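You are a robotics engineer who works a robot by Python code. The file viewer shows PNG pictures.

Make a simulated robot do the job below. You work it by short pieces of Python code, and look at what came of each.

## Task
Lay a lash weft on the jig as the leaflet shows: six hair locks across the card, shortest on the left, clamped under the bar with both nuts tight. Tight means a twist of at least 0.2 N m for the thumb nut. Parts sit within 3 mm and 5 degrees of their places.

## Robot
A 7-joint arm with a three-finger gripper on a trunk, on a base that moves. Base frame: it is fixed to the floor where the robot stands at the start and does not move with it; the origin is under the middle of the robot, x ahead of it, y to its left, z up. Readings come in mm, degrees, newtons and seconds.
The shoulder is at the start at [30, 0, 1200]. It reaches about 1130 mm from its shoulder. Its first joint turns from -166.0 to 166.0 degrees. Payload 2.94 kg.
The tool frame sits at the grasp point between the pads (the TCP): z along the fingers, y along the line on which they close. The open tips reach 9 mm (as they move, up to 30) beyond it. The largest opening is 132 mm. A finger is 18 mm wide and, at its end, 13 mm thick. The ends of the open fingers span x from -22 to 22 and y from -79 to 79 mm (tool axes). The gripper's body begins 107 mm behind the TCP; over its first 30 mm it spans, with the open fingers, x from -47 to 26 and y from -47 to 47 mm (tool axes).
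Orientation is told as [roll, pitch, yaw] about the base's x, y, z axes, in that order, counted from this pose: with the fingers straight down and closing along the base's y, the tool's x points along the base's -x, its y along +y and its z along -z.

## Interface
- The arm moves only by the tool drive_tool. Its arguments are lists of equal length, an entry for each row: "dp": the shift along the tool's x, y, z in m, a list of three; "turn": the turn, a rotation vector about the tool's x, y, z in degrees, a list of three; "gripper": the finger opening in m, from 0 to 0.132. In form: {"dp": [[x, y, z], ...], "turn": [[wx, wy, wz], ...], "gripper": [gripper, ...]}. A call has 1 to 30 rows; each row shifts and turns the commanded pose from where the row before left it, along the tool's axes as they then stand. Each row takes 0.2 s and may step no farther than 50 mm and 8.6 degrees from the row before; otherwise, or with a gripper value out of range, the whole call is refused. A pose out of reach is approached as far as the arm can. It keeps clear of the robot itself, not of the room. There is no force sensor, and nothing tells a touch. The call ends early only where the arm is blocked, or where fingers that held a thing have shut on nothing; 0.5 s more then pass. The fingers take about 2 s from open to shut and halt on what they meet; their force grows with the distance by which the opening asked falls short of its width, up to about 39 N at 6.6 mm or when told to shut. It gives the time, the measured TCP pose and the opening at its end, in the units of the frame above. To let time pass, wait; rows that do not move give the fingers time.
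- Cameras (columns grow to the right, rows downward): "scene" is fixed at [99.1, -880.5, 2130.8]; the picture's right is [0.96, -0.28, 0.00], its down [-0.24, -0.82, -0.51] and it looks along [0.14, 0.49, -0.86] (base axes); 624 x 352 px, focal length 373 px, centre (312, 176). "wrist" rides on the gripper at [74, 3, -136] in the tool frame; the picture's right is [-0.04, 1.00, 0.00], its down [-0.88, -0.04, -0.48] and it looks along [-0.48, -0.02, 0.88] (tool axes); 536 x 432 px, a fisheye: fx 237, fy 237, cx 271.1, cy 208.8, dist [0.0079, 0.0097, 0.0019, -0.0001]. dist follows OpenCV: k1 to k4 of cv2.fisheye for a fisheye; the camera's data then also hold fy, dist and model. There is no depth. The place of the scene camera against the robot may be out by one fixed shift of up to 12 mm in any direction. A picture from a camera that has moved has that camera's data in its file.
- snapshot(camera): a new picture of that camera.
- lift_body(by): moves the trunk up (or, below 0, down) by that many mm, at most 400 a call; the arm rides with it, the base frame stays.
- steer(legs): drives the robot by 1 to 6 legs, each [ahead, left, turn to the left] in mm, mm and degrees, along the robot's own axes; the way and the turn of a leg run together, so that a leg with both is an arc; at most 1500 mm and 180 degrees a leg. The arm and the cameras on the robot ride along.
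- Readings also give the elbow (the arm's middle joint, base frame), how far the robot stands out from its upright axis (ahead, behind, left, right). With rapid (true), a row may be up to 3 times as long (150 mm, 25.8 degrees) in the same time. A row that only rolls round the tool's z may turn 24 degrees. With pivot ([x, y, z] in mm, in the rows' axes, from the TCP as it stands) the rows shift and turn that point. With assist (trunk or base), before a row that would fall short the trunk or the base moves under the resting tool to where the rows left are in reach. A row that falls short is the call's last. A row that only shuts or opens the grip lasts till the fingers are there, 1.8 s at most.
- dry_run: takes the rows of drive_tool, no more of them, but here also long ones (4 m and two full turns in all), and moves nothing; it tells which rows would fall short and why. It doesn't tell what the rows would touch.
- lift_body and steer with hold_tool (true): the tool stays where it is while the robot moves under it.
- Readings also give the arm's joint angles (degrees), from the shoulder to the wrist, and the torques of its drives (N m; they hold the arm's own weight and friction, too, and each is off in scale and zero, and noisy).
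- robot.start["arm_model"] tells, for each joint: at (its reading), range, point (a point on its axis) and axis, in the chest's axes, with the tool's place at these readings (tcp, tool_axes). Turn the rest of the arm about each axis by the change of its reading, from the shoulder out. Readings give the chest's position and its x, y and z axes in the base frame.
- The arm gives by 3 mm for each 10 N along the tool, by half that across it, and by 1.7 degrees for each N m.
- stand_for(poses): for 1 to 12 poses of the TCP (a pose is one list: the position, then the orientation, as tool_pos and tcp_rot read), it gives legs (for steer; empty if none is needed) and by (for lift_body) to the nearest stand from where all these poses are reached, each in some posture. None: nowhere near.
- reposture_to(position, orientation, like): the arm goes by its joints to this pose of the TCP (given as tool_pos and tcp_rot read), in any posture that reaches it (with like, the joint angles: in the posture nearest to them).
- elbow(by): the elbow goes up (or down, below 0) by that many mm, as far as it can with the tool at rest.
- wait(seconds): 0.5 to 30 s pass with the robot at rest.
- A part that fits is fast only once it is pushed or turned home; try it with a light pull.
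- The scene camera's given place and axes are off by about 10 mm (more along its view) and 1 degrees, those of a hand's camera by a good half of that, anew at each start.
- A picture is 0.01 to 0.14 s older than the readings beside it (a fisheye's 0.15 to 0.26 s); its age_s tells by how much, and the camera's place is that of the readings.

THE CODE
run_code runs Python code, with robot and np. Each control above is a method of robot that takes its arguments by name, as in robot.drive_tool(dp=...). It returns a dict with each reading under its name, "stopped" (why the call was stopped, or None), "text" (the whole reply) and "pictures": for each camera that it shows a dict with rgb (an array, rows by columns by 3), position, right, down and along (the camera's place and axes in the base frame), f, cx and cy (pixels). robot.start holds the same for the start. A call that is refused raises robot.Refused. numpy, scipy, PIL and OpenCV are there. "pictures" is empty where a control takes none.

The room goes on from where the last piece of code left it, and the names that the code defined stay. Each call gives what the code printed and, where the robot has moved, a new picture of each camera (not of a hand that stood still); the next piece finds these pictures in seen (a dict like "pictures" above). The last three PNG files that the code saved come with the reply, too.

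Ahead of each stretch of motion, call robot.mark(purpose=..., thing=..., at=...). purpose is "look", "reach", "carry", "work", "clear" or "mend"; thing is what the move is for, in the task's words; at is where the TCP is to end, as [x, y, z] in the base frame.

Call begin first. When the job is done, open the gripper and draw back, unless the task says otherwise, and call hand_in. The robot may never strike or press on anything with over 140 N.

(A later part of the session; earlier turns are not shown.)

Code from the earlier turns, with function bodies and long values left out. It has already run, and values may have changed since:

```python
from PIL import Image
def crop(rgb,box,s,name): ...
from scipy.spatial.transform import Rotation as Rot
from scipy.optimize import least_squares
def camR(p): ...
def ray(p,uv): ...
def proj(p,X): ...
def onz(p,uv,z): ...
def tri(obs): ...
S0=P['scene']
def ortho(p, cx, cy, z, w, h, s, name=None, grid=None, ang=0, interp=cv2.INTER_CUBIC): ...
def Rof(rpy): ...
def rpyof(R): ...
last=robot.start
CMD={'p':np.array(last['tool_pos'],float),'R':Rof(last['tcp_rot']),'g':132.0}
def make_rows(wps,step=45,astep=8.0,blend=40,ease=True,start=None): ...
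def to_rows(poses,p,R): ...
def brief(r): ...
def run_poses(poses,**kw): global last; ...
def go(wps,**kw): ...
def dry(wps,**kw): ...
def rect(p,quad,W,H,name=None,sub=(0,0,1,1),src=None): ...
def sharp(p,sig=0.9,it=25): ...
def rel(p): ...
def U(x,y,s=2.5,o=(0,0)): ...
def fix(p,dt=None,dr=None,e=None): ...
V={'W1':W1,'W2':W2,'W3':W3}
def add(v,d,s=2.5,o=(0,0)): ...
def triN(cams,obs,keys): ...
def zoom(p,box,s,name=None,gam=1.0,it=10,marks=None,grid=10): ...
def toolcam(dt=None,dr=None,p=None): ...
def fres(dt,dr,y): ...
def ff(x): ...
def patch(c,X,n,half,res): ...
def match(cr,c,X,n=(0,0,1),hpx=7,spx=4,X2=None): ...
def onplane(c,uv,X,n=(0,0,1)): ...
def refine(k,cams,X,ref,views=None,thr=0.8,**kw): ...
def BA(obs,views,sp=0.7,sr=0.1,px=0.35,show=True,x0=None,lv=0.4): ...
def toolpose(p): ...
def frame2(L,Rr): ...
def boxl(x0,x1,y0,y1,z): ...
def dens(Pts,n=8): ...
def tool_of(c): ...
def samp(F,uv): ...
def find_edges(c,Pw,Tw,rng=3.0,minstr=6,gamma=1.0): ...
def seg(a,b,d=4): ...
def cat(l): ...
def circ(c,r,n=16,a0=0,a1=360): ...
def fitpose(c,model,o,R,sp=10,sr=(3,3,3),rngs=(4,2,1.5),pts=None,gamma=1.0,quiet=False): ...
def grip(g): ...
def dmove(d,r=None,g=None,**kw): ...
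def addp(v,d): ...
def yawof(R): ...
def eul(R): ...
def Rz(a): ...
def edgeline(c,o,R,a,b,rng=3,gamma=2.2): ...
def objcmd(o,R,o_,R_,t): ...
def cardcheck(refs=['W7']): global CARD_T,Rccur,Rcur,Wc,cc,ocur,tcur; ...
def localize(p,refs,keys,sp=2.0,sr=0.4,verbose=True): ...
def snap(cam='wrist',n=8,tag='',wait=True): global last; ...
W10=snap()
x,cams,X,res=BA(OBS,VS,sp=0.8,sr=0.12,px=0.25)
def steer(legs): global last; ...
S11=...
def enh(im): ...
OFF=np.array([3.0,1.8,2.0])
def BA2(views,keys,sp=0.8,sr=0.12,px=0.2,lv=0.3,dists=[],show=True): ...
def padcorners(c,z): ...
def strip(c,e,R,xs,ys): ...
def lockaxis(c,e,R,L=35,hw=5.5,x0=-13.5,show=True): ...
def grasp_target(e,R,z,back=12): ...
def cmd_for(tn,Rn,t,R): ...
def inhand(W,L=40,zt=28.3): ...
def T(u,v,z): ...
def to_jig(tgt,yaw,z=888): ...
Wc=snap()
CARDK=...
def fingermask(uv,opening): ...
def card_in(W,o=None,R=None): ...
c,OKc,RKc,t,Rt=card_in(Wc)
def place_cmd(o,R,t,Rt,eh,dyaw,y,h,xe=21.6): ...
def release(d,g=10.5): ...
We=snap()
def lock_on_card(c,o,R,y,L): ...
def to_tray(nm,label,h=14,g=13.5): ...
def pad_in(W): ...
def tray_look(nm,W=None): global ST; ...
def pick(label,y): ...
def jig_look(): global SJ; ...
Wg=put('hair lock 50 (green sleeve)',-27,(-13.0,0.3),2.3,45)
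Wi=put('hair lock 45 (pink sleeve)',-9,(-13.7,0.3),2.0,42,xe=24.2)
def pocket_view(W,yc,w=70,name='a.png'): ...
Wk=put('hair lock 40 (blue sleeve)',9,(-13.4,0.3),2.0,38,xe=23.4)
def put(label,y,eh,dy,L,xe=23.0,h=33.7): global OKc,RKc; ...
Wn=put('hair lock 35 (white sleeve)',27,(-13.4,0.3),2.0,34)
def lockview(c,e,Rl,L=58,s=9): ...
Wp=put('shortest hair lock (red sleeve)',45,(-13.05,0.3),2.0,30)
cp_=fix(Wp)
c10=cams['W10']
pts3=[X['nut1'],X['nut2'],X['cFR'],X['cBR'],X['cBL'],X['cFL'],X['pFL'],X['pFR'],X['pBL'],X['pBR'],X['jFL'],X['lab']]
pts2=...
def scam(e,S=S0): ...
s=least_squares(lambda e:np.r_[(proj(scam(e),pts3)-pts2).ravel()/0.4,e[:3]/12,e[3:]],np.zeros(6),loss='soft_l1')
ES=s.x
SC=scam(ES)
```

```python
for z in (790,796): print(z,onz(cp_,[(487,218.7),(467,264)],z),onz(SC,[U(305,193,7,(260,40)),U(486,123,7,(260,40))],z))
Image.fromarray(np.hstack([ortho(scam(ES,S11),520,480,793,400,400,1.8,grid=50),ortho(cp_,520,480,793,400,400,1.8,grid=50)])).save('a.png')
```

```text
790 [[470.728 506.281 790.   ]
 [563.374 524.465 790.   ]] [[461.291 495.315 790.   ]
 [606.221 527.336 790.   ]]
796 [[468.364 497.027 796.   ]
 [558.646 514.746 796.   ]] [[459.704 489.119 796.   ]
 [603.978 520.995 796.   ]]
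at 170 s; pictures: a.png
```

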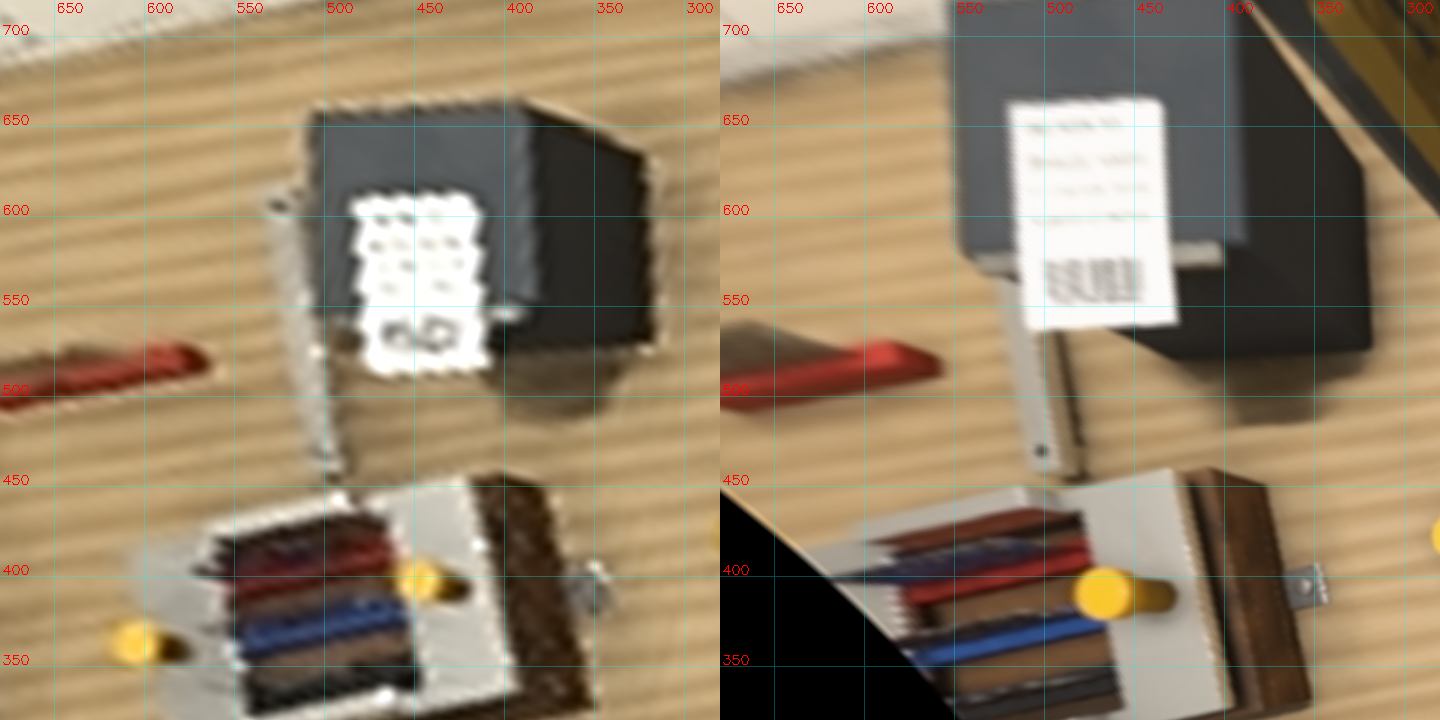

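```python
robot.mark(purpose='reach',thing='bar',at=[536,512,812])
go([(CMD['p']+[15,0,55],(0,0,12.4),60)],step=25)
steer([[-93,408,0]])
wp=[(np.array([528,510,885])-OFF,(0,0,12.4),60)]
r=dry(wp)
if 'every row is in reach' in r['text']:
    go([((480,520,935),None,None)]+wp,step=35)
    W13=snap(); V['W13']=W13
    zoom(W13,(0,0,536,432),2.5,'a.png',grid=50);
    zoom(W13,(215,75,315,255),6,'b.png',gam=0.8);
```

```text
t 171.5 pos [467.8, 150.1, 950.7] rot [0.3, 0.0, 12.2] open 60.7 stop None
  q [-67.9, 42.1, 23.1, 59.4, 0.2, 54.7, 55.6] tq [-0.18, -39.41, -26.43, -12.31, -0.08, 0.04, 0.05] base [158.2, -538.0, 0.1] chest [162.5, -532.7, 1202.5] elbow [326.7, -194.6, 1425.3]
  cmd [465.986 147.933 945.111] [ 0.   0.  12.4] 60.0
t 175.3 pos [376.1, 555.5, 950.6] rot [0.2, 0.0, 12.6] open 60.7 stop None
  q [-67.9, 42.1, 23.1, 59.5, 0.2, 54.8, 55.1] tq [-0.83, -39.55, -26.49, -12.29, -0.02, 0.04, -0.01] base [67.6, -130.7, -0.0] chest [70.6, -125.4, 1202.7] elbow [238.1, 210.5, 1427.2]
  cmd [376.583 554.695 945.111] [ 0.   0.  12.3] 60.0
6 rows
every row is in reach
t 177.8 pos [523.3, 511.6, 887.3] rot [0.2, 0.0, 12.6] open 60.7 stop None
  q [-56.4, 52.0, 21.2, 51.9, 0.2, 54.4, 43.7] tq [-0.24, -42.93, -26.99, -11.66, -0.04, 0.11, -0.02] base [67.6, -130.9, -0.0] chest [72.1, -125.4, 1202.5] elbow [318.4, 202.2, 1366.1]
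  cmd [525.  508.2 883. ] [ 0.   0.  12.4] 60.0
at 178 s; pictures: scene, wrist, a.png, b.png
```

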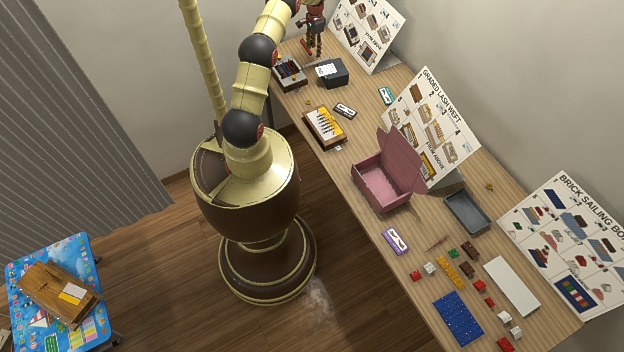

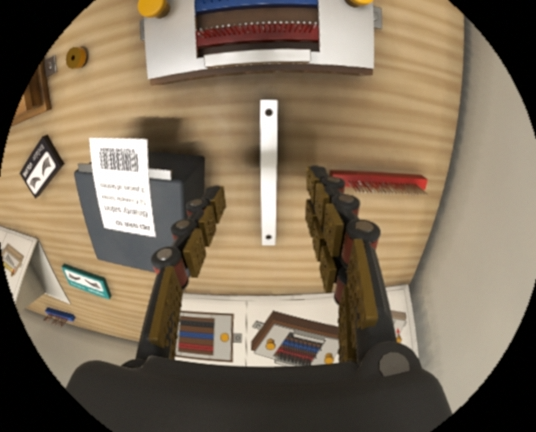

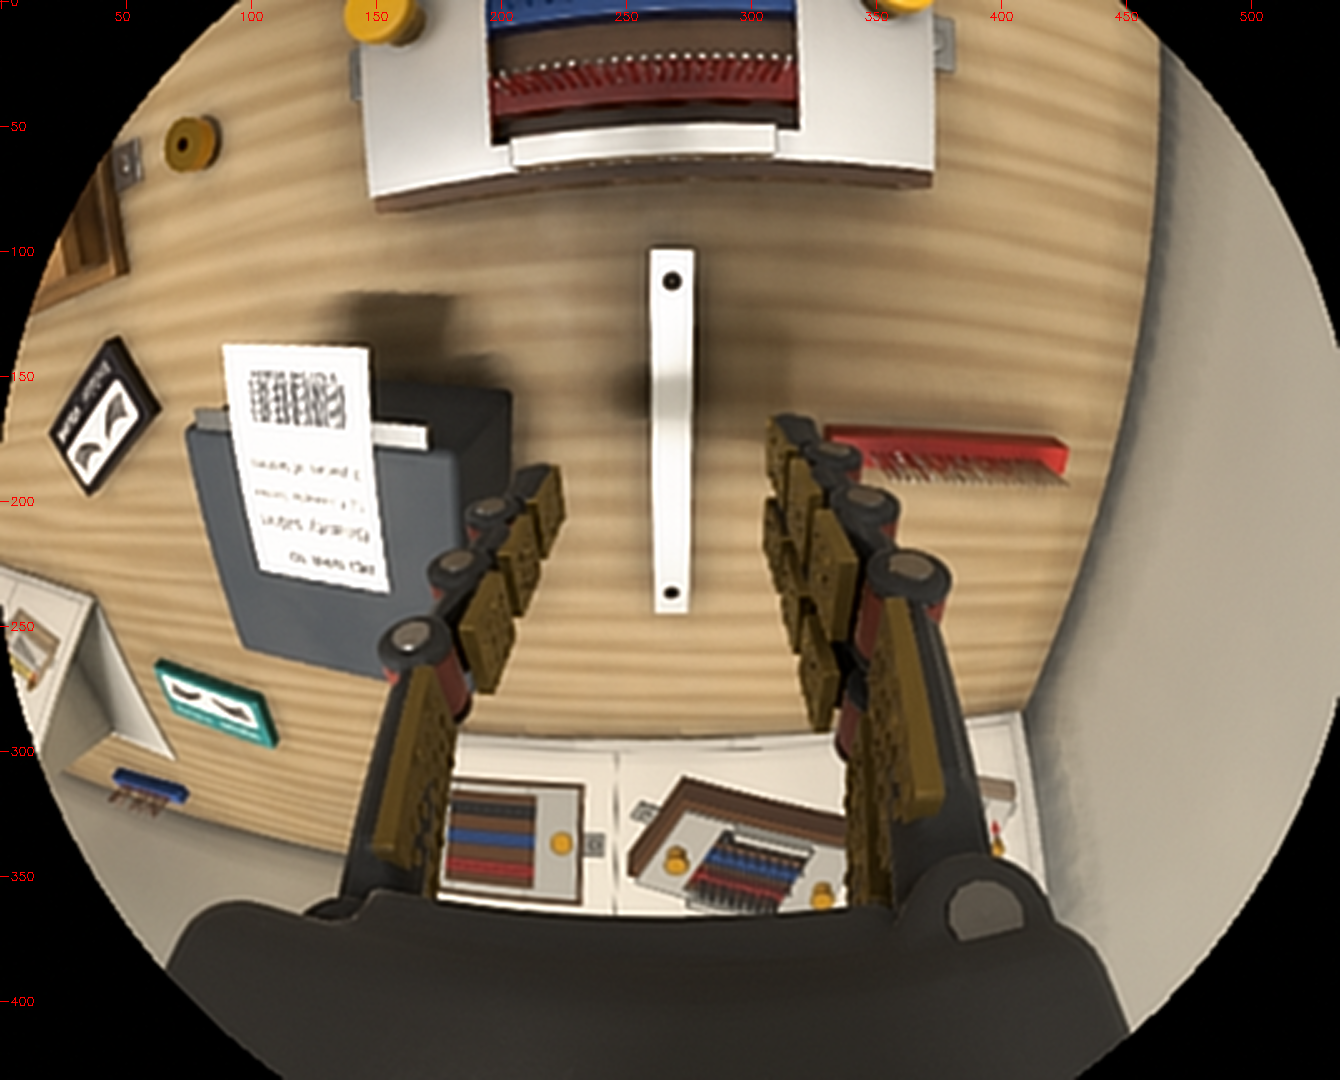

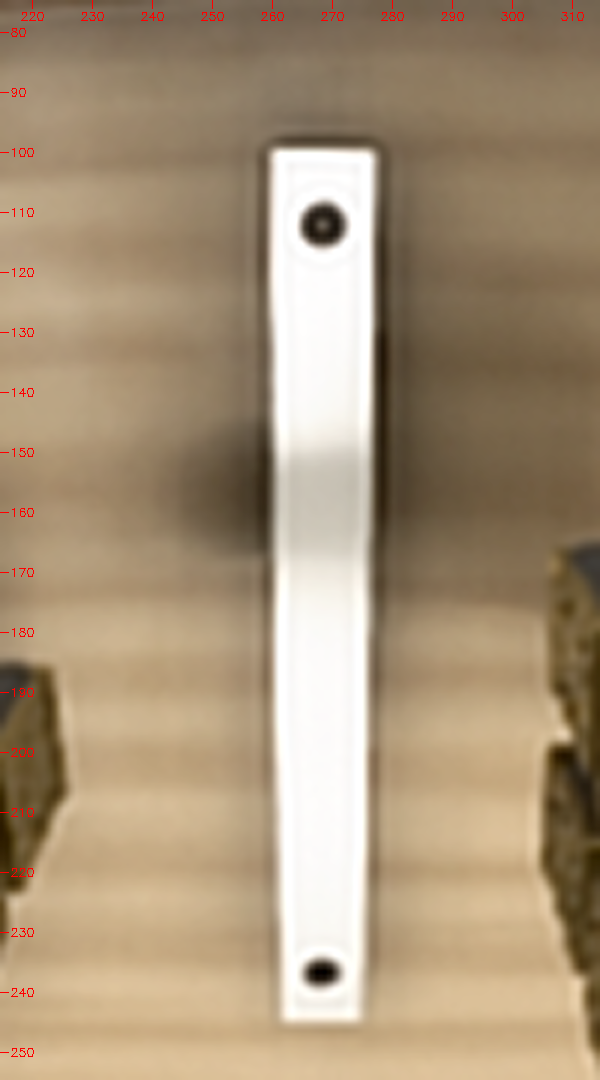

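```python
c13=fix(W13); t,Rt=tool_of(c13); print(t,t-CMD['p'])
def blob(c,uv,r=6):
    u0,v0=np.round(uv).astype(int); F=(c['F'][v0-r:v0+r+1,u0-r:u0+r+1].mean(2)/255)**2.2
    uu,vv=np.meshgrid(np.arange(-r,r+1),np.arange(-r,r+1)); m=np.hypot(uu,vv)<=r; bg=np.percentile(F[m],80); w=np.clip((bg-F)/(bg-F[m].min()),0.2,0.8)-0.2; w*=m
    return np.array([u0+(w*uu).sum()/w.sum(),v0+(w*vv).sum()/w.sum()])
h1,h2=blob(c13,(268.4,112.1)),blob(c13,(268.2,236.8),5); print(h1,h2)
from scipy.optimize import brentq
zb=brentq(lambda z:np.linalg.norm(np.diff(onz(c13,[h1,h2],z),axis=0))-140,700,850); H=onz(c13,[h1,h2],zb); ob=H.mean(0); Rb=Rz(np.degrees(np.arctan2(*(H[1]-H[0])[1::-1]))); print(ob,yawof(Rb))
for nm,a,b in(('l',(-78,8,0),(78,8,0)),('r',(-78,-8,0),(78,-8,0)),('near',(-82,-6,0),(-82,6,0)),('far',(82,-6,0),(82,6,0))): print(nm,edgeline(c13,ob,Rb,a,b))
# side profile from Wp: points on the right side plane
ztop=onplane(cp_,(478.5,230),ob+Rb@[0,-8,0],Rb[:,1]); 
for nm,uv in dict(top=(478.3,230),alu_bot=(475.5,230),rub_bot=(473.2,230),end_top=(486.7,212.3),end_alu=(484,210.5),end_foot=(482,208.3)).items(): print(nm,Rb.T@(onplane(cp_,uv,ob+Rb@[0,-8,0],Rb[:,1])-ob))
print(tri([(c13,h1),(cp_,(487,218.7))]), tri([(c13,U(182,145)),(cp_,blob(cp_,(383.5,157.5),4))]))
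Image.fromarray(np.hstack([zoom(Wp,(455,200,500,260),14,it=25),zoom(Wn,(460,200,505,260),14,it=25)])).save('a.png')
```

```text
[523.467 511.704 888.668] [-1.533  3.504  5.668]
[268.424 112.002] [268.155 236.679]
[538.638 516.083 791.254] 10.19303245430099
l {'pos': np.float64(7.91), 'ang': np.float64(0.15), 'n': 79, 'mad': np.float64(0.11)}
r {'pos': np.float64(-7.92), 'ang': np.float64(0.1), 'n': 79, 'mad': np.float64(0.15)}
near {'pos': np.float64(-81.97), 'ang': np.float64(-0.49), 'n': 7, 'mad': np.float64(0.02)}
far {'pos': np.float64(81.72), 'ang': np.float64(0.26), 'n': 7, 'mad': np.float64(0.02)}
top [-47.263  -8.     -2.101]
alu_bot [-43.623  -8.     -7.763]
rub_bot [-40.568  -8.    -12.508]
end_top [-81.714  -8.      0.56 ]
end_alu [-81.258  -8.     -6.051]
end_foot [-82.151  -8.    -11.666]
(array([469.876, 503.661, 791.705]), [array([-0.1,  0.2]), array([ 0.1, -0.1])]) (array([422.633, 272.157, 792.234]), [array([-0.,  0.]), array([ 0., -0.])])
at 178 s; pictures: a.png
```

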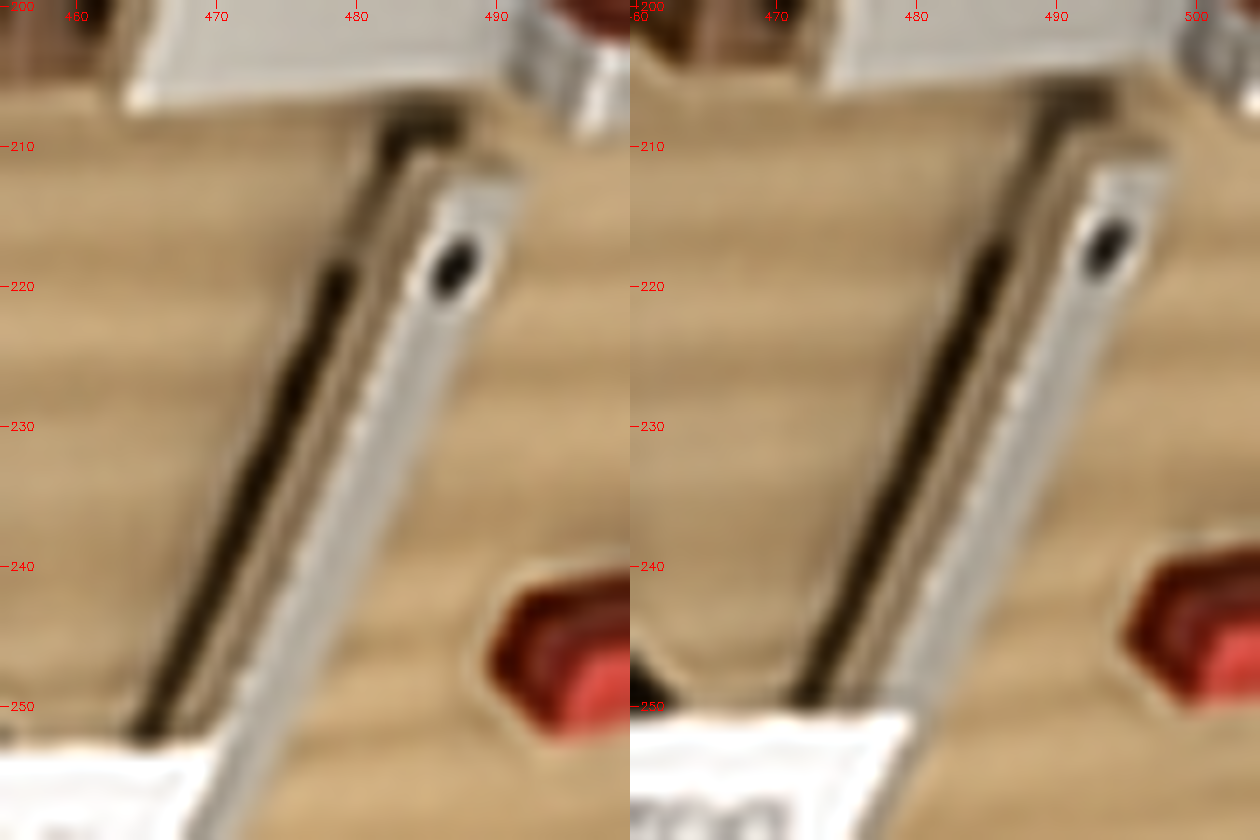

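```python
Rb=Rb@Rz(0.1)
p,Rn=cmd_for(np.r_[ob[:2],814.6],Rof((0,0,yawof(Rb))),t,Rt)
go([(p+[0,0,25],Rn,28),(p,Rn,28)],step=12,blend=10)
W14=snap(); c=fix(W14); t,Rt=tool_of(c)
BAR=cat([seg((-79,7.92,0),(79,7.92,0),3),seg((-79,-7.92,0),(79,-7.92,0),3),seg((-81.9,-6,0),(-81.9,6,0),1.2),seg((81.9,-6,0),(81.9,6,0),1.2),circ((70,0,0),3.5,12),circ((-70,0,0),3.5,12)])
o,R=fitpose(c,BAR,ob,Rb,sr=(.1,.1,3),gamma=2.2,rngs=(3,2,1.5)); print(o,eul(R),Rt.T@(o-t),yawof(R)-rpyof(Rt)[2],last['joint torques'])
```

```text
t 180.6 pos [540.4, 514.8, 814.6] rot [0.3, 0.1, 10.4] open 28.6 stop None
  q [-55.6, 60.7, 20.3, 46.2, 0.3, 52.2, 45.0] tq [-0.6, -43.25, -26.49, -11.67, 0.05, 0.07, 0.04] base [67.6, -130.9, -0.0] chest [72.2, -125.3, 1202.6] elbow [336.7, 217.1, 1307.4]
  cmd [540.17  512.58  808.932] [-0.119 -0.046 10.218] 28.0
 fit d [ 0.579 -0.742 -0.848  0.011 -0.07   0.029] n 152 / 152 mad 0.11 sd [0.05 0.03 0.15 0.1  0.09 0.03]
[539.217 515.342 790.407] [ 0.011 -0.07  10.322] [-0.095  0.037 23.767] -0.06810333325767282 [-0.44, -44.57, -26.57, -11.29, 0.0, -0.1, -0.05]
at 181 s; pictures: scene, wrist
```

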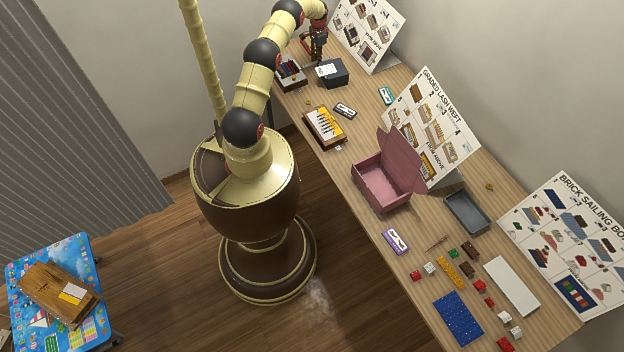

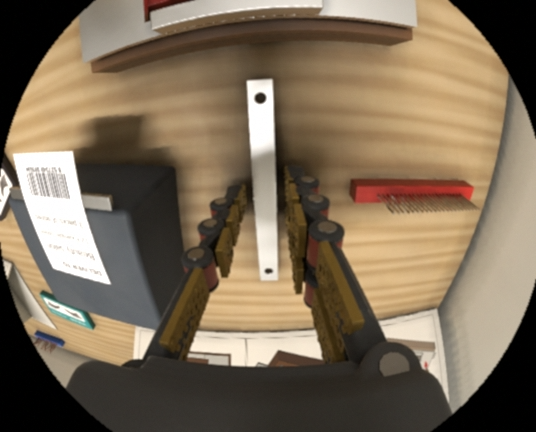

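```python
BT=(Rt.T@(o-t),Rt.T@R)
grip(0); assert 12<last['opening']<18
robot.mark(purpose='carry',thing='bar',at=[452,103,865])
OFF2=np.array([-0.5,1.8,4.5]); pj=np.array([452,103,893])-OFF2
go([(CMD['p']+[0,0,110],None,None),((490,300,925),(0,0,-45),None),(pj+[0,0,28],(0,0,-77.5),None),(pj,None,None)],step=30,blend=30)
W15=snap(); brief(last)
zoom(W15,(0,0,536,432),2.5,'a.png',grid=50);
zoom(W15,(235,70,285,120),14,'b.png',gam=0.7);
```

```text
t 182.2 pos [539.2, 515.3, 814.2] rot [0.2, 0.2, 10.4] open 16.0 stop None
  q [-55.6, 60.9, 20.2, 46.1, 0.3, 52.3, 45.0] tq [-0.39, -44.06, -27.64, -12.14, 0.02, 0.11, -0.04] base [67.6, -130.9, -0.0] chest [72.3, -125.2, 1202.5] elbow [335.8, 216.2, 1304.6]
  cmd [540.17  512.58  808.932] [-0.119 -0.046 10.218] 0
t 187.4 pos [453.8, 102.2, 891.7] rot [-0.4, 0.3, -77.0] open 16.0 stop None
  q [-33.2, 7.0, 45.1, 105.8, 0.9, 22.0, 109.3] tq [-0.04, -23.04, -19.81, -6.85, 0.02, -0.02, 0.02] base [67.6, -130.9, -0.0] chest [70.1, -129.9, 1201.5] elbow [290.5, -4.9, 1526.4]
  cmd [452.5 101.2 888.5] [  0.    0.  -77.5] 0.0
t 187.9 pos [453.8, 102.3, 891.9] rot [-0.3, 0.3, -77.0] open 16.0 stop None
  q [-33.2, 7.0, 45.1, 105.8, 0.9, 21.9, 109.3] tq [-0.11, -22.34, -19.91, -6.56, 0.03, 0.12, -0.05] base [67.6, -130.9, -0.0] chest [70.1, -129.9, 1201.6] elbow [290.5, -4.9, 1526.4]
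  cmd [452.5 101.2 888.5] [  0.    0.  -77.5] 0.0
at 188 s; pictures: scene, wrist, a.png, b.png
```

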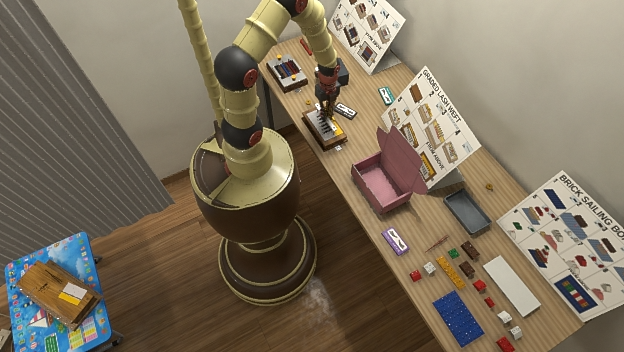

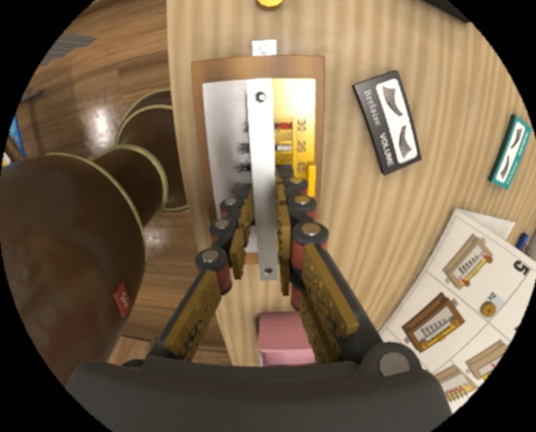

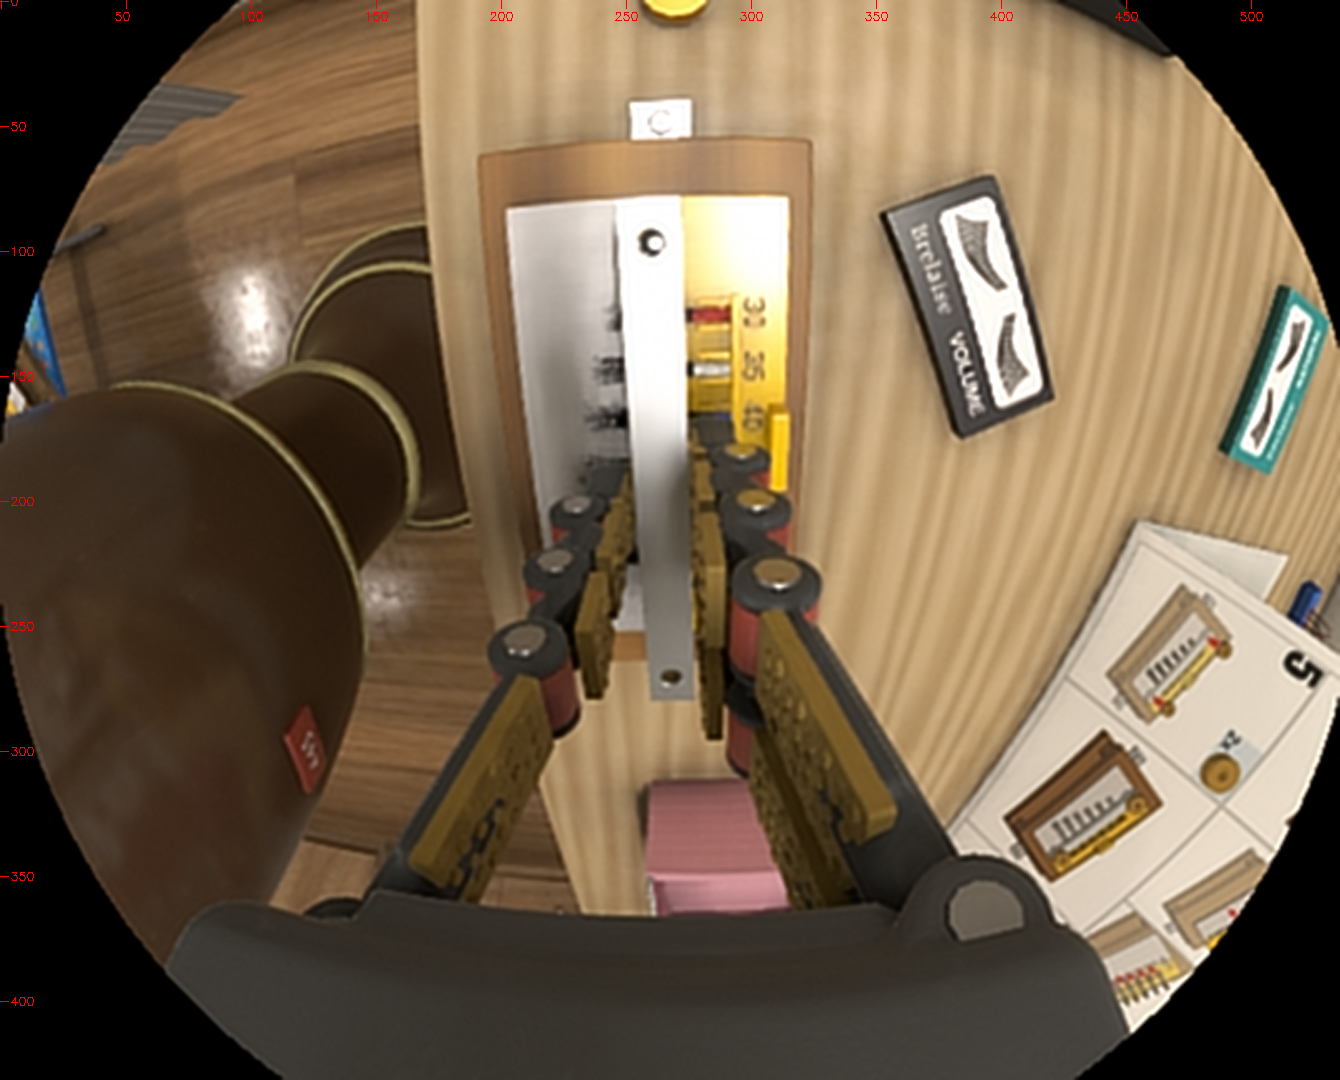

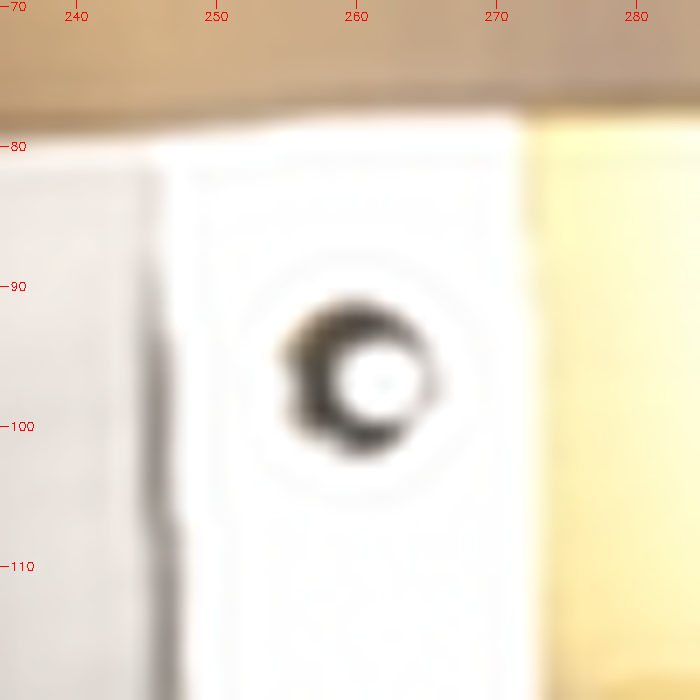

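```python
def incard(W):
    import io,contextlib
    with contextlib.redirect_stdout(io.StringIO()): c,o,R,t,Rt=card_in(W)
    Rc=R.T@camR(c); q_=dict(c); q_.update(position=R.T@(c['position']-o),right=Rc[:,0],down=Rc[:,1],along=Rc[:,2]); return q_
CS=[incard(W) for W in (W10,Wc,We,Wg,Wi,Wk,Wn,Wp)]
rows=[]
for yy in (70,-70):
    for zz in (25.5,0): rows.append(np.hstack([ortho(sharp(c,it=10),0,yy,zz,16,16,11,grid=8,ang=1e-6) for c in CS]))
Image.fromarray(np.vstack(rows)).save('a.png')
def barcheck(W):
    global c,o,R,t,Rt,ob2,Rb2
    c=fix(W); t,Rt=tool_of(c)
    uv=proj(c,OKc+CARDK[0]@RKc.T); keep=~fingermask(uv,W['open'])&~((uv[:,0]>243)&(uv[:,0]<281))
    o,R=fitpose(c,(CARDK[0][keep],CARDK[1][keep]),OKc,Rz(12.45),sr=(.12,.12,3),gamma=2.2,rngs=(4,2.5,1.5)); print('card',o,eul(R))
    ob2,Rb2=fitpose(c,BAR,t+Rt@BT[0],Rt@BT[1],sr=(.3,1,3),gamma=2.2,rngs=(2.5,2,1.5)); print('bar in tool',Rt.T@(ob2-t),'rel card',eul(R.T@Rb2))
    for xx in (-70,70): print(' hole in card',R.T@(ob2+Rb2@[xx,0,0]-o))
barcheck(W15)
print('stud top',R.T@(onplane(c,(261.9,96.9),o+[0,0,25.5])-o),'hole',R.T@(onplane(c,(260.3,96.7),ob2)-o))
```

```text
fit d [-0.212 -0.114 -0.485 -0.007  0.002  0.045] n 76 / 76 mad 0.1 sd [0.07 0.06 0.2  0.11 0.12 0.07]
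card [452.907 103.026 825.62 ] [-0.007  0.002 12.495]
 fit d [-0.283  0.946  0.589 -0.004 -0.29   0.049] n 133 / 152 mad 0.19 sd [0.04 0.06 0.31 0.29 0.25 0.03]
bar in tool [ 0.893 -0.028 23.182] rel card [ -0.467  -0.242 -89.503]
 hole in card [-0.322 69.976 43.422]
 hole in card [  0.892 -70.018  44.013]
stud top [ 0.171 69.359 25.509] hole [ 0.071 69.925 43.726]
at 188 s; pictures: a.png
```

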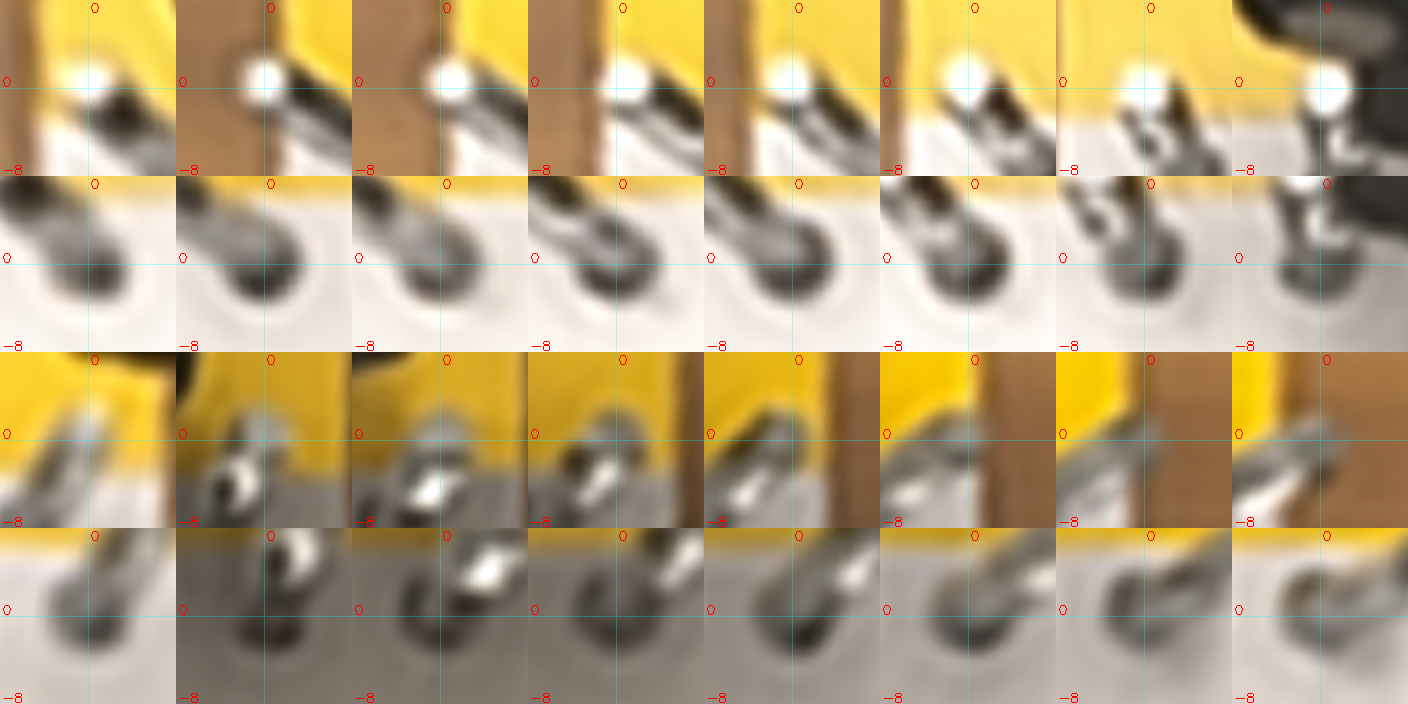

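```python
OKc,RKc=o,R; BT=(Rt.T@(ob2-t),Rt.T@Rb2)
Rn=Rz(-0.35)@CMD['R']; p=CMD['p']+R@[0,-0.25,0]
go([(p-[0,0,4],Rn,None),(p-[0,0,18],Rn,None)],step=4,blend=2)
W16=snap(); brief(last); barcheck(W16)
Image.fromarray(np.hstack([zoom(W16,(240,75,280,115),14,gam=1),zoom(W16,(248,250,288,290),14,gam=0.8)])).save('a.png')
```

```text
t 189.4 pos [453.7, 102.4, 876.3] rot [-0.4, 0.3, -77.5] open 16.0 stop None
  q [-33.2, 9.0, 46.0, 104.6, 1.1, 20.4, 109.6] tq [0.16, -21.43, -19.47, -6.91, 0.06, -0.58, -0.37] base [67.6, -130.9, -0.0] chest [69.8, -130.1, 1201.6] elbow [300.5, -0.2, 1517.4]
  cmd [452.554 100.956 870.5  ] [  0.     0.   -77.85] 0.0
t 189.9 pos [453.8, 102.2, 876.3] rot [-0.4, 0.3, -77.5] open 16.0 stop None
  q [-33.1, 9.1, 46.0, 104.5, 1.2, 20.5, 109.5] tq [-0.06, -22.12, -19.42, -7.3, -0.22, -0.68, 0.03] base [67.6, -130.9, -0.0] chest [71.0, -130.6, 1202.7] elbow [300.5, -0.2, 1517.4]
  cmd [452.554 100.956 870.5  ] [  0.     0.   -77.85] 0.0
 fit d [-0.365  0.01   0.122 -0.006  0.003  0.038] n 76 / 76 mad 0.1 sd [0.07 0.06 0.17 0.11 0.12 0.06]
card [452.542 103.036 825.742] [-0.006  0.003 12.488]
 fit d [-0.091  0.225 -0.161  0.026 -0.276  0.063] n 135 / 152 mad 0.2 sd [0.04 0.06 0.32 0.29 0.27 0.04]
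bar in tool [ 1.131 -0.068 23.344] rel card [ -0.638  -0.588 -89.939]
 hole in card [ 0.931 70.11  26.267]
 hole in card [  1.079 -69.883  27.703]
at 190 s; pictures: scene, wrist, a.png
```

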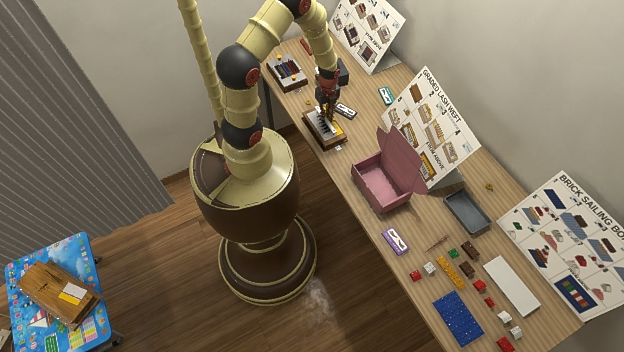

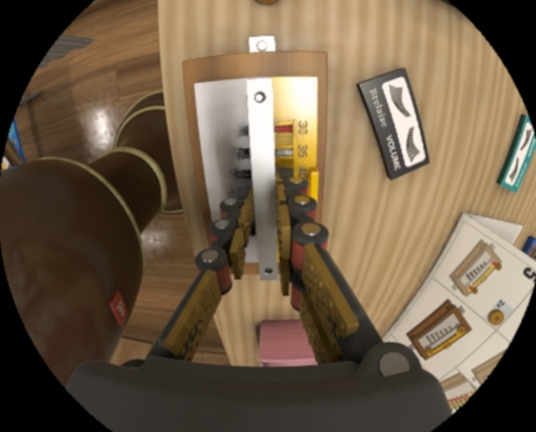

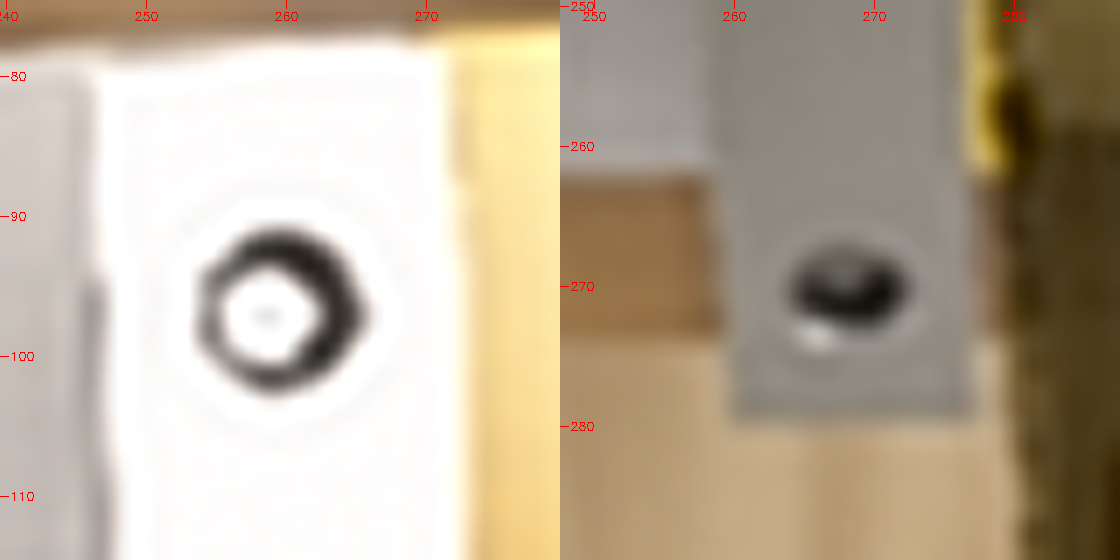

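```python
p=CMD['p']+R@[-0.9,-0.5,0]
go([(p-[0,0,1],None,None),(p-[0,0,11],None,None)],step=3,blend=1)
W17=snap(); brief(last); barcheck(W17)
Image.fromarray(np.hstack([zoom(W17,(240,75,280,115),14,gam=1),zoom(W17,(248,250,288,290),14,gam=0.8)])).save('a.png')
```

```text
t 191.2 pos [453.8, 102.2, 876.1] rot [-0.4, 0.3, -77.5] open 16.0 stop None
  q [-33.1, 9.5, 45.9, 104.1, 1.2, 20.6, 109.5] tq [0.31, -10.56, -10.48, -4.84, 0.02, -1.85, -0.14] base [67.6, -130.9, -0.0] chest [68.4, -132.0, 1203.3] elbow [300.0, -1.2, 1517.0]
  cmd [451.784 100.273 859.5  ] [  0.     0.   -77.85] 0.0
t 191.7 pos [453.9, 102.2, 876.0] rot [-0.4, 0.3, -77.5] open 16.0 stop None
  q [-33.1, 9.6, 45.9, 104.1, 1.2, 20.7, 109.5] tq [0.28, -11.06, -11.01, -5.14, -0.12, -1.9, -0.13] base [67.6, -131.0, -0.0] chest [68.3, -132.1, 1203.2] elbow [300.0, -1.2, 1517.0]
  cmd [451.784 100.273 859.5  ] [  0.     0.   -77.85] 0.0
 fit d [-0.32   0.037  0.21  -0.002  0.     0.057] n 76 / 76 mad 0.09 sd [0.07 0.06 0.17 0.11 0.12 0.06]
card [452.586 103.063 825.83 ] [-0.002  0.    12.507]
 fit d [0.044 0.18  0.909 0.039 0.511 0.035] n 131 / 152 mad 0.2 sd [0.04 0.06 0.33 0.29 0.26 0.04]
bar in tool [ 1.061  0.047 22.272] rel card [ -0.595   0.19  -89.992]
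 hole in card [ 1.125 70.019 27.901]
 hole in card [  1.143 -69.98   27.437]
at 192 s; pictures: scene, wrist, a.png
```

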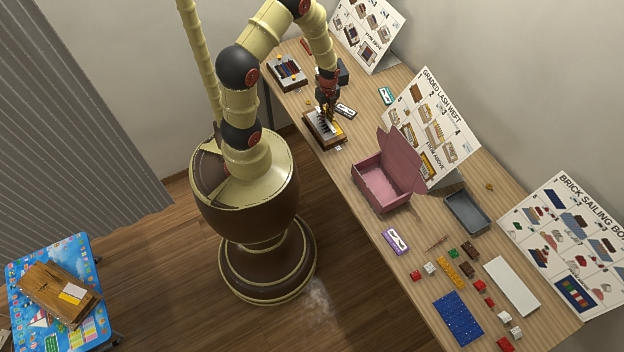

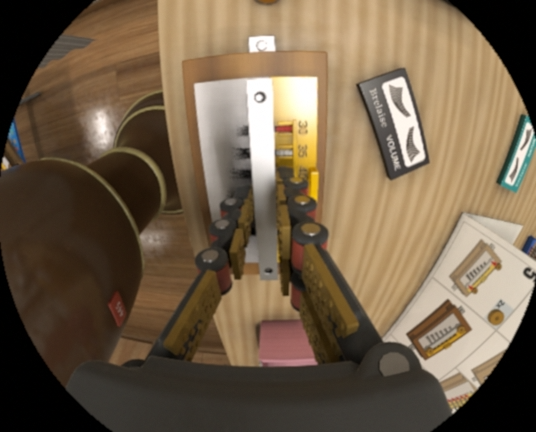

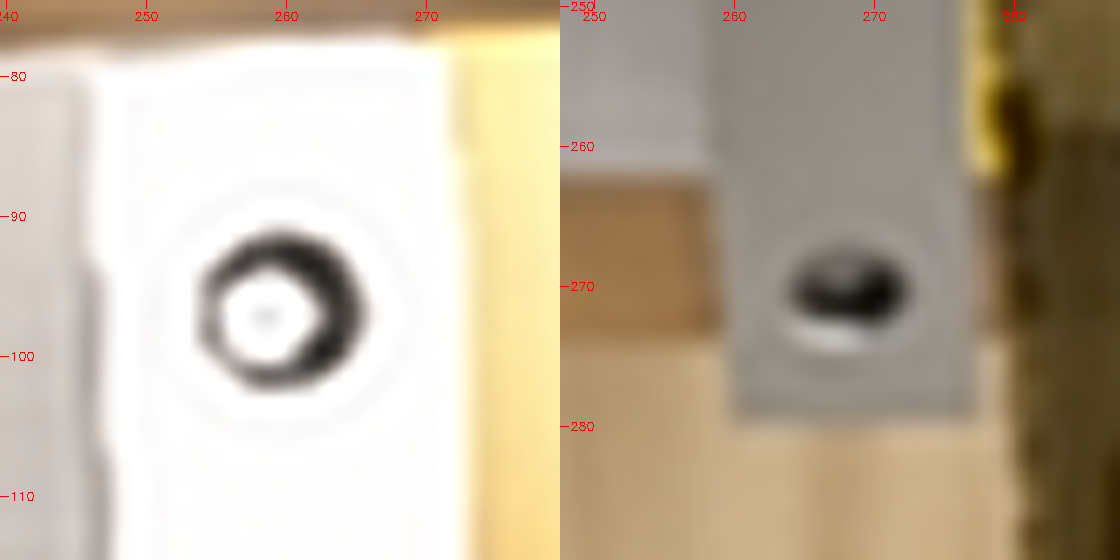

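```python
robot.mark(purpose='mend',thing='bar',at=[452,103,877])
dmove([0,0,15],step=6)
W18=snap(); brief(last); barcheck(W18)
Image.fromarray(np.hstack([zoom(W18,(240,75,280,115),14,gam=1),zoom(W18,(248,250,288,290),14,gam=0.8)])).save('a.png')
```

```text
t 193.1 pos [453.7, 102.2, 878.2] rot [-0.3, 0.2, -77.6] open 16.0 stop None
  q [-33.2, 8.5, 45.9, 105.0, 0.9, 20.5, 109.8] tq [-0.48, -22.82, -19.61, -6.24, -0.04, -0.02, -0.05] base [67.7, -130.9, -0.0] chest [71.1, -130.1, 1203.8] elbow [295.9, -2.2, 1521.5]
  cmd [451.784 100.273 874.5  ] [  0.     0.   -77.85] 0.0
t 193.6 pos [453.5, 102.0, 877.9] rot [-0.3, 0.2, -77.6] open 16.0 stop None
  q [-33.2, 8.5, 45.9, 105.0, 0.9, 20.5, 109.8] tq [-0.23, -23.27, -19.73, -6.22, -0.01, 0.0, -0.01] base [67.6, -130.9, -0.0] chest [71.2, -130.1, 1203.9] elbow [295.9, -2.2, 1521.5]
  cmd [451.784 100.273 874.5  ] [  0.     0.   -77.85] 0.0
 fit d [-0.05  -0.018  0.144 -0.023 -0.003 -0.049] n 76 / 76 mad 0.1 sd [0.07 0.06 0.18 0.11 0.12 0.06]
card [452.857 103.008 825.764] [-0.023 -0.003 12.401]
 fit d [ 0.071  0.332  1.384  0.03   0.703 -0.007] n 137 / 152 mad 0.24 sd [0.04 0.06 0.33 0.29 0.26 0.04]
bar in tool [ 1.206  0.107 21.798] rel card [ -0.435   0.413 -89.97 ]
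 hole in card [ 0.419 69.725 31.451]
 hole in card [  0.491 -70.271  30.442]
at 194 s; pictures: scene, wrist, a.png
```

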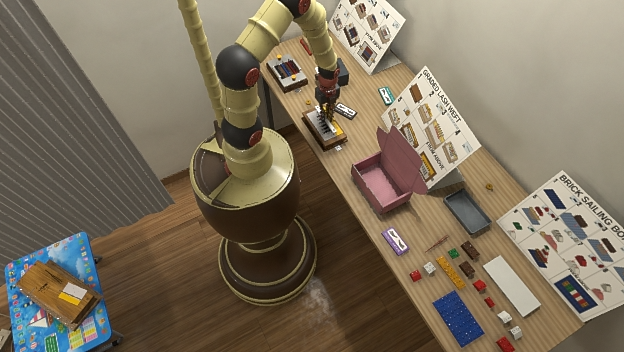

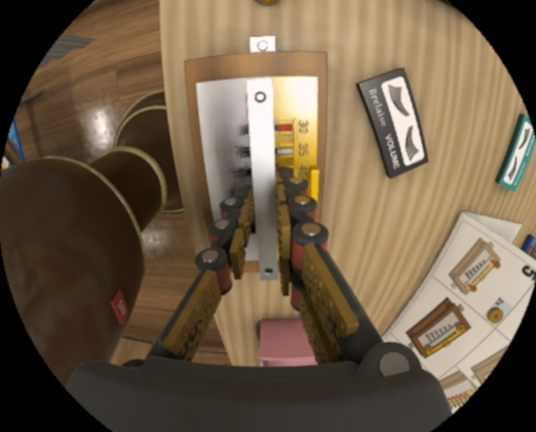

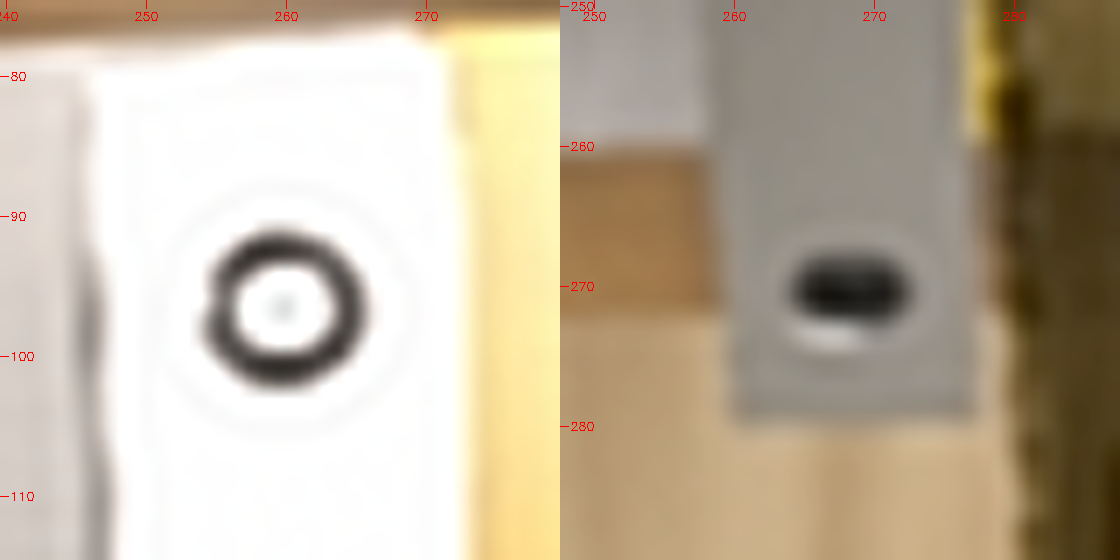

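```python
robot.mark(purpose='carry',thing='bar',at=[452,103,864])
dmove(R@[-0.2,0.1,-7.5],step=2.5)
W19=snap(); brief(last); barcheck(W19)
h=(R.T@(t-o))[2]; print('tcp above card',h)
if h<47.5:
    dmove([0,0,-7.5],step=2.5)
    W19=snap(); brief(last); barcheck(W19); print('tcp above card',(R.T@(t-o))[2])
Image.fromarray(np.hstack([zoom(W19,(240,75,280,115),14,gam=1),zoom(W19,(248,250,288,290),14,gam=0.8)])).save('a.png')
```

```text
t 194.9 pos [453.8, 102.4, 870.9] rot [-0.3, 0.2, -77.6] open 16.0 stop None
  q [-33.2, 9.3, 46.3, 104.6, 0.9, 19.7, 109.8] tq [-0.51, -22.69, -20.05, -6.3, -0.1, 0.1, 0.0] base [67.6, -130.9, -0.0] chest [71.2, -130.1, 1203.9] elbow [302.3, 1.0, 1515.2]
  cmd [451.568 100.325 867.   ] [  0.     0.   -77.85] 0.0
t 195.4 pos [453.9, 102.5, 870.9] rot [-0.3, 0.2, -77.6] open 16.0 stop None
  q [-33.2, 9.3, 46.3, 104.6, 1.0, 19.7, 109.8] tq [-0.07, -23.21, -19.98, -6.29, -0.04, 0.03, -0.05] base [67.6, -130.9, -0.0] chest [71.2, -130.0, 1203.9] elbow [302.3, 1.0, 1515.2]
  cmd [451.568 100.325 867.   ] [  0.     0.   -77.85] 0.0
 fit d [0.095 0.941 0.348 0.009 0.    0.085] n 76 / 76 mad 0.1 sd [0.07 0.06 0.17 0.11 0.12 0.06]
card [453.002 103.967 825.967] [ 0.009  0.    12.535]
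 fit d [0.154 0.403 1.759 0.001 0.892 0.074] n 136 / 152 mad 0.21 sd [0.04 0.07 0.34 0.29 0.26 0.04]
bar in tool [ 1.259  0.2   21.423] rel card [ -0.542   0.633 -89.933]
 hole in card [ 0.286 70.054 24.806]
 hole in card [  0.449 -69.938  23.259]
tcp above card 45.451377785663
t 196.8 pos [453.8, 102.2, 862.9] rot [-0.3, 0.2, -77.6] open 16.0 stop None
  q [-33.2, 10.2, 46.8, 104.1, 1.0, 18.9, 109.7] tq [0.23, -23.3, -19.71, -6.08, 0.08, -0.09, -0.06] base [67.6, -130.9, -0.0] chest [71.2, -130.0, 1203.9] elbow [305.8, 4.0, 1510.7]
  cmd [451.568 100.325 859.5  ] [  0.     0.   -77.85] 0.0
t 197.3 pos [454.0, 102.2, 863.0] rot [-0.3, 0.2, -77.6] open 16.0 stop None
  q [-33.2, 10.2, 46.8, 104.1, 1.0, 18.9, 109.7] tq [-0.28, -23.51, -20.08, -5.88, -0.07, 0.0, 0.01] base [67.6, -130.9, -0.0] chest [71.2, -130.0, 1203.9] elbow [305.8, 4.0, 1510.7]
  cmd [451.568 100.325 859.5  ] [  0.     0.   -77.85] 0.0
 fit d [ 0.569  0.785 -0.096 -0.023 -0.002  0.088] n 76 / 76 mad 0.1 sd [0.06 0.05 0.16 0.11 0.12 0.06]
card [453.476 103.81  825.524] [-0.023 -0.002 12.538]
 fit d [ 0.076  0.155  0.559 -0.006  0.497  0.071] n 107 / 152 mad 0.21 sd [0.05 0.08 0.35 0.3  0.32 0.04]
bar in tool [ 1.029  0.076 22.622] rel card [ -0.55    0.199 -89.929]
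 hole in card [-0.045 69.608 15.013]
 hole in card [  0.128 -70.391  14.526]
tcp above card 37.388778993281825
at 197 s; pictures: scene, wrist, a.png
```

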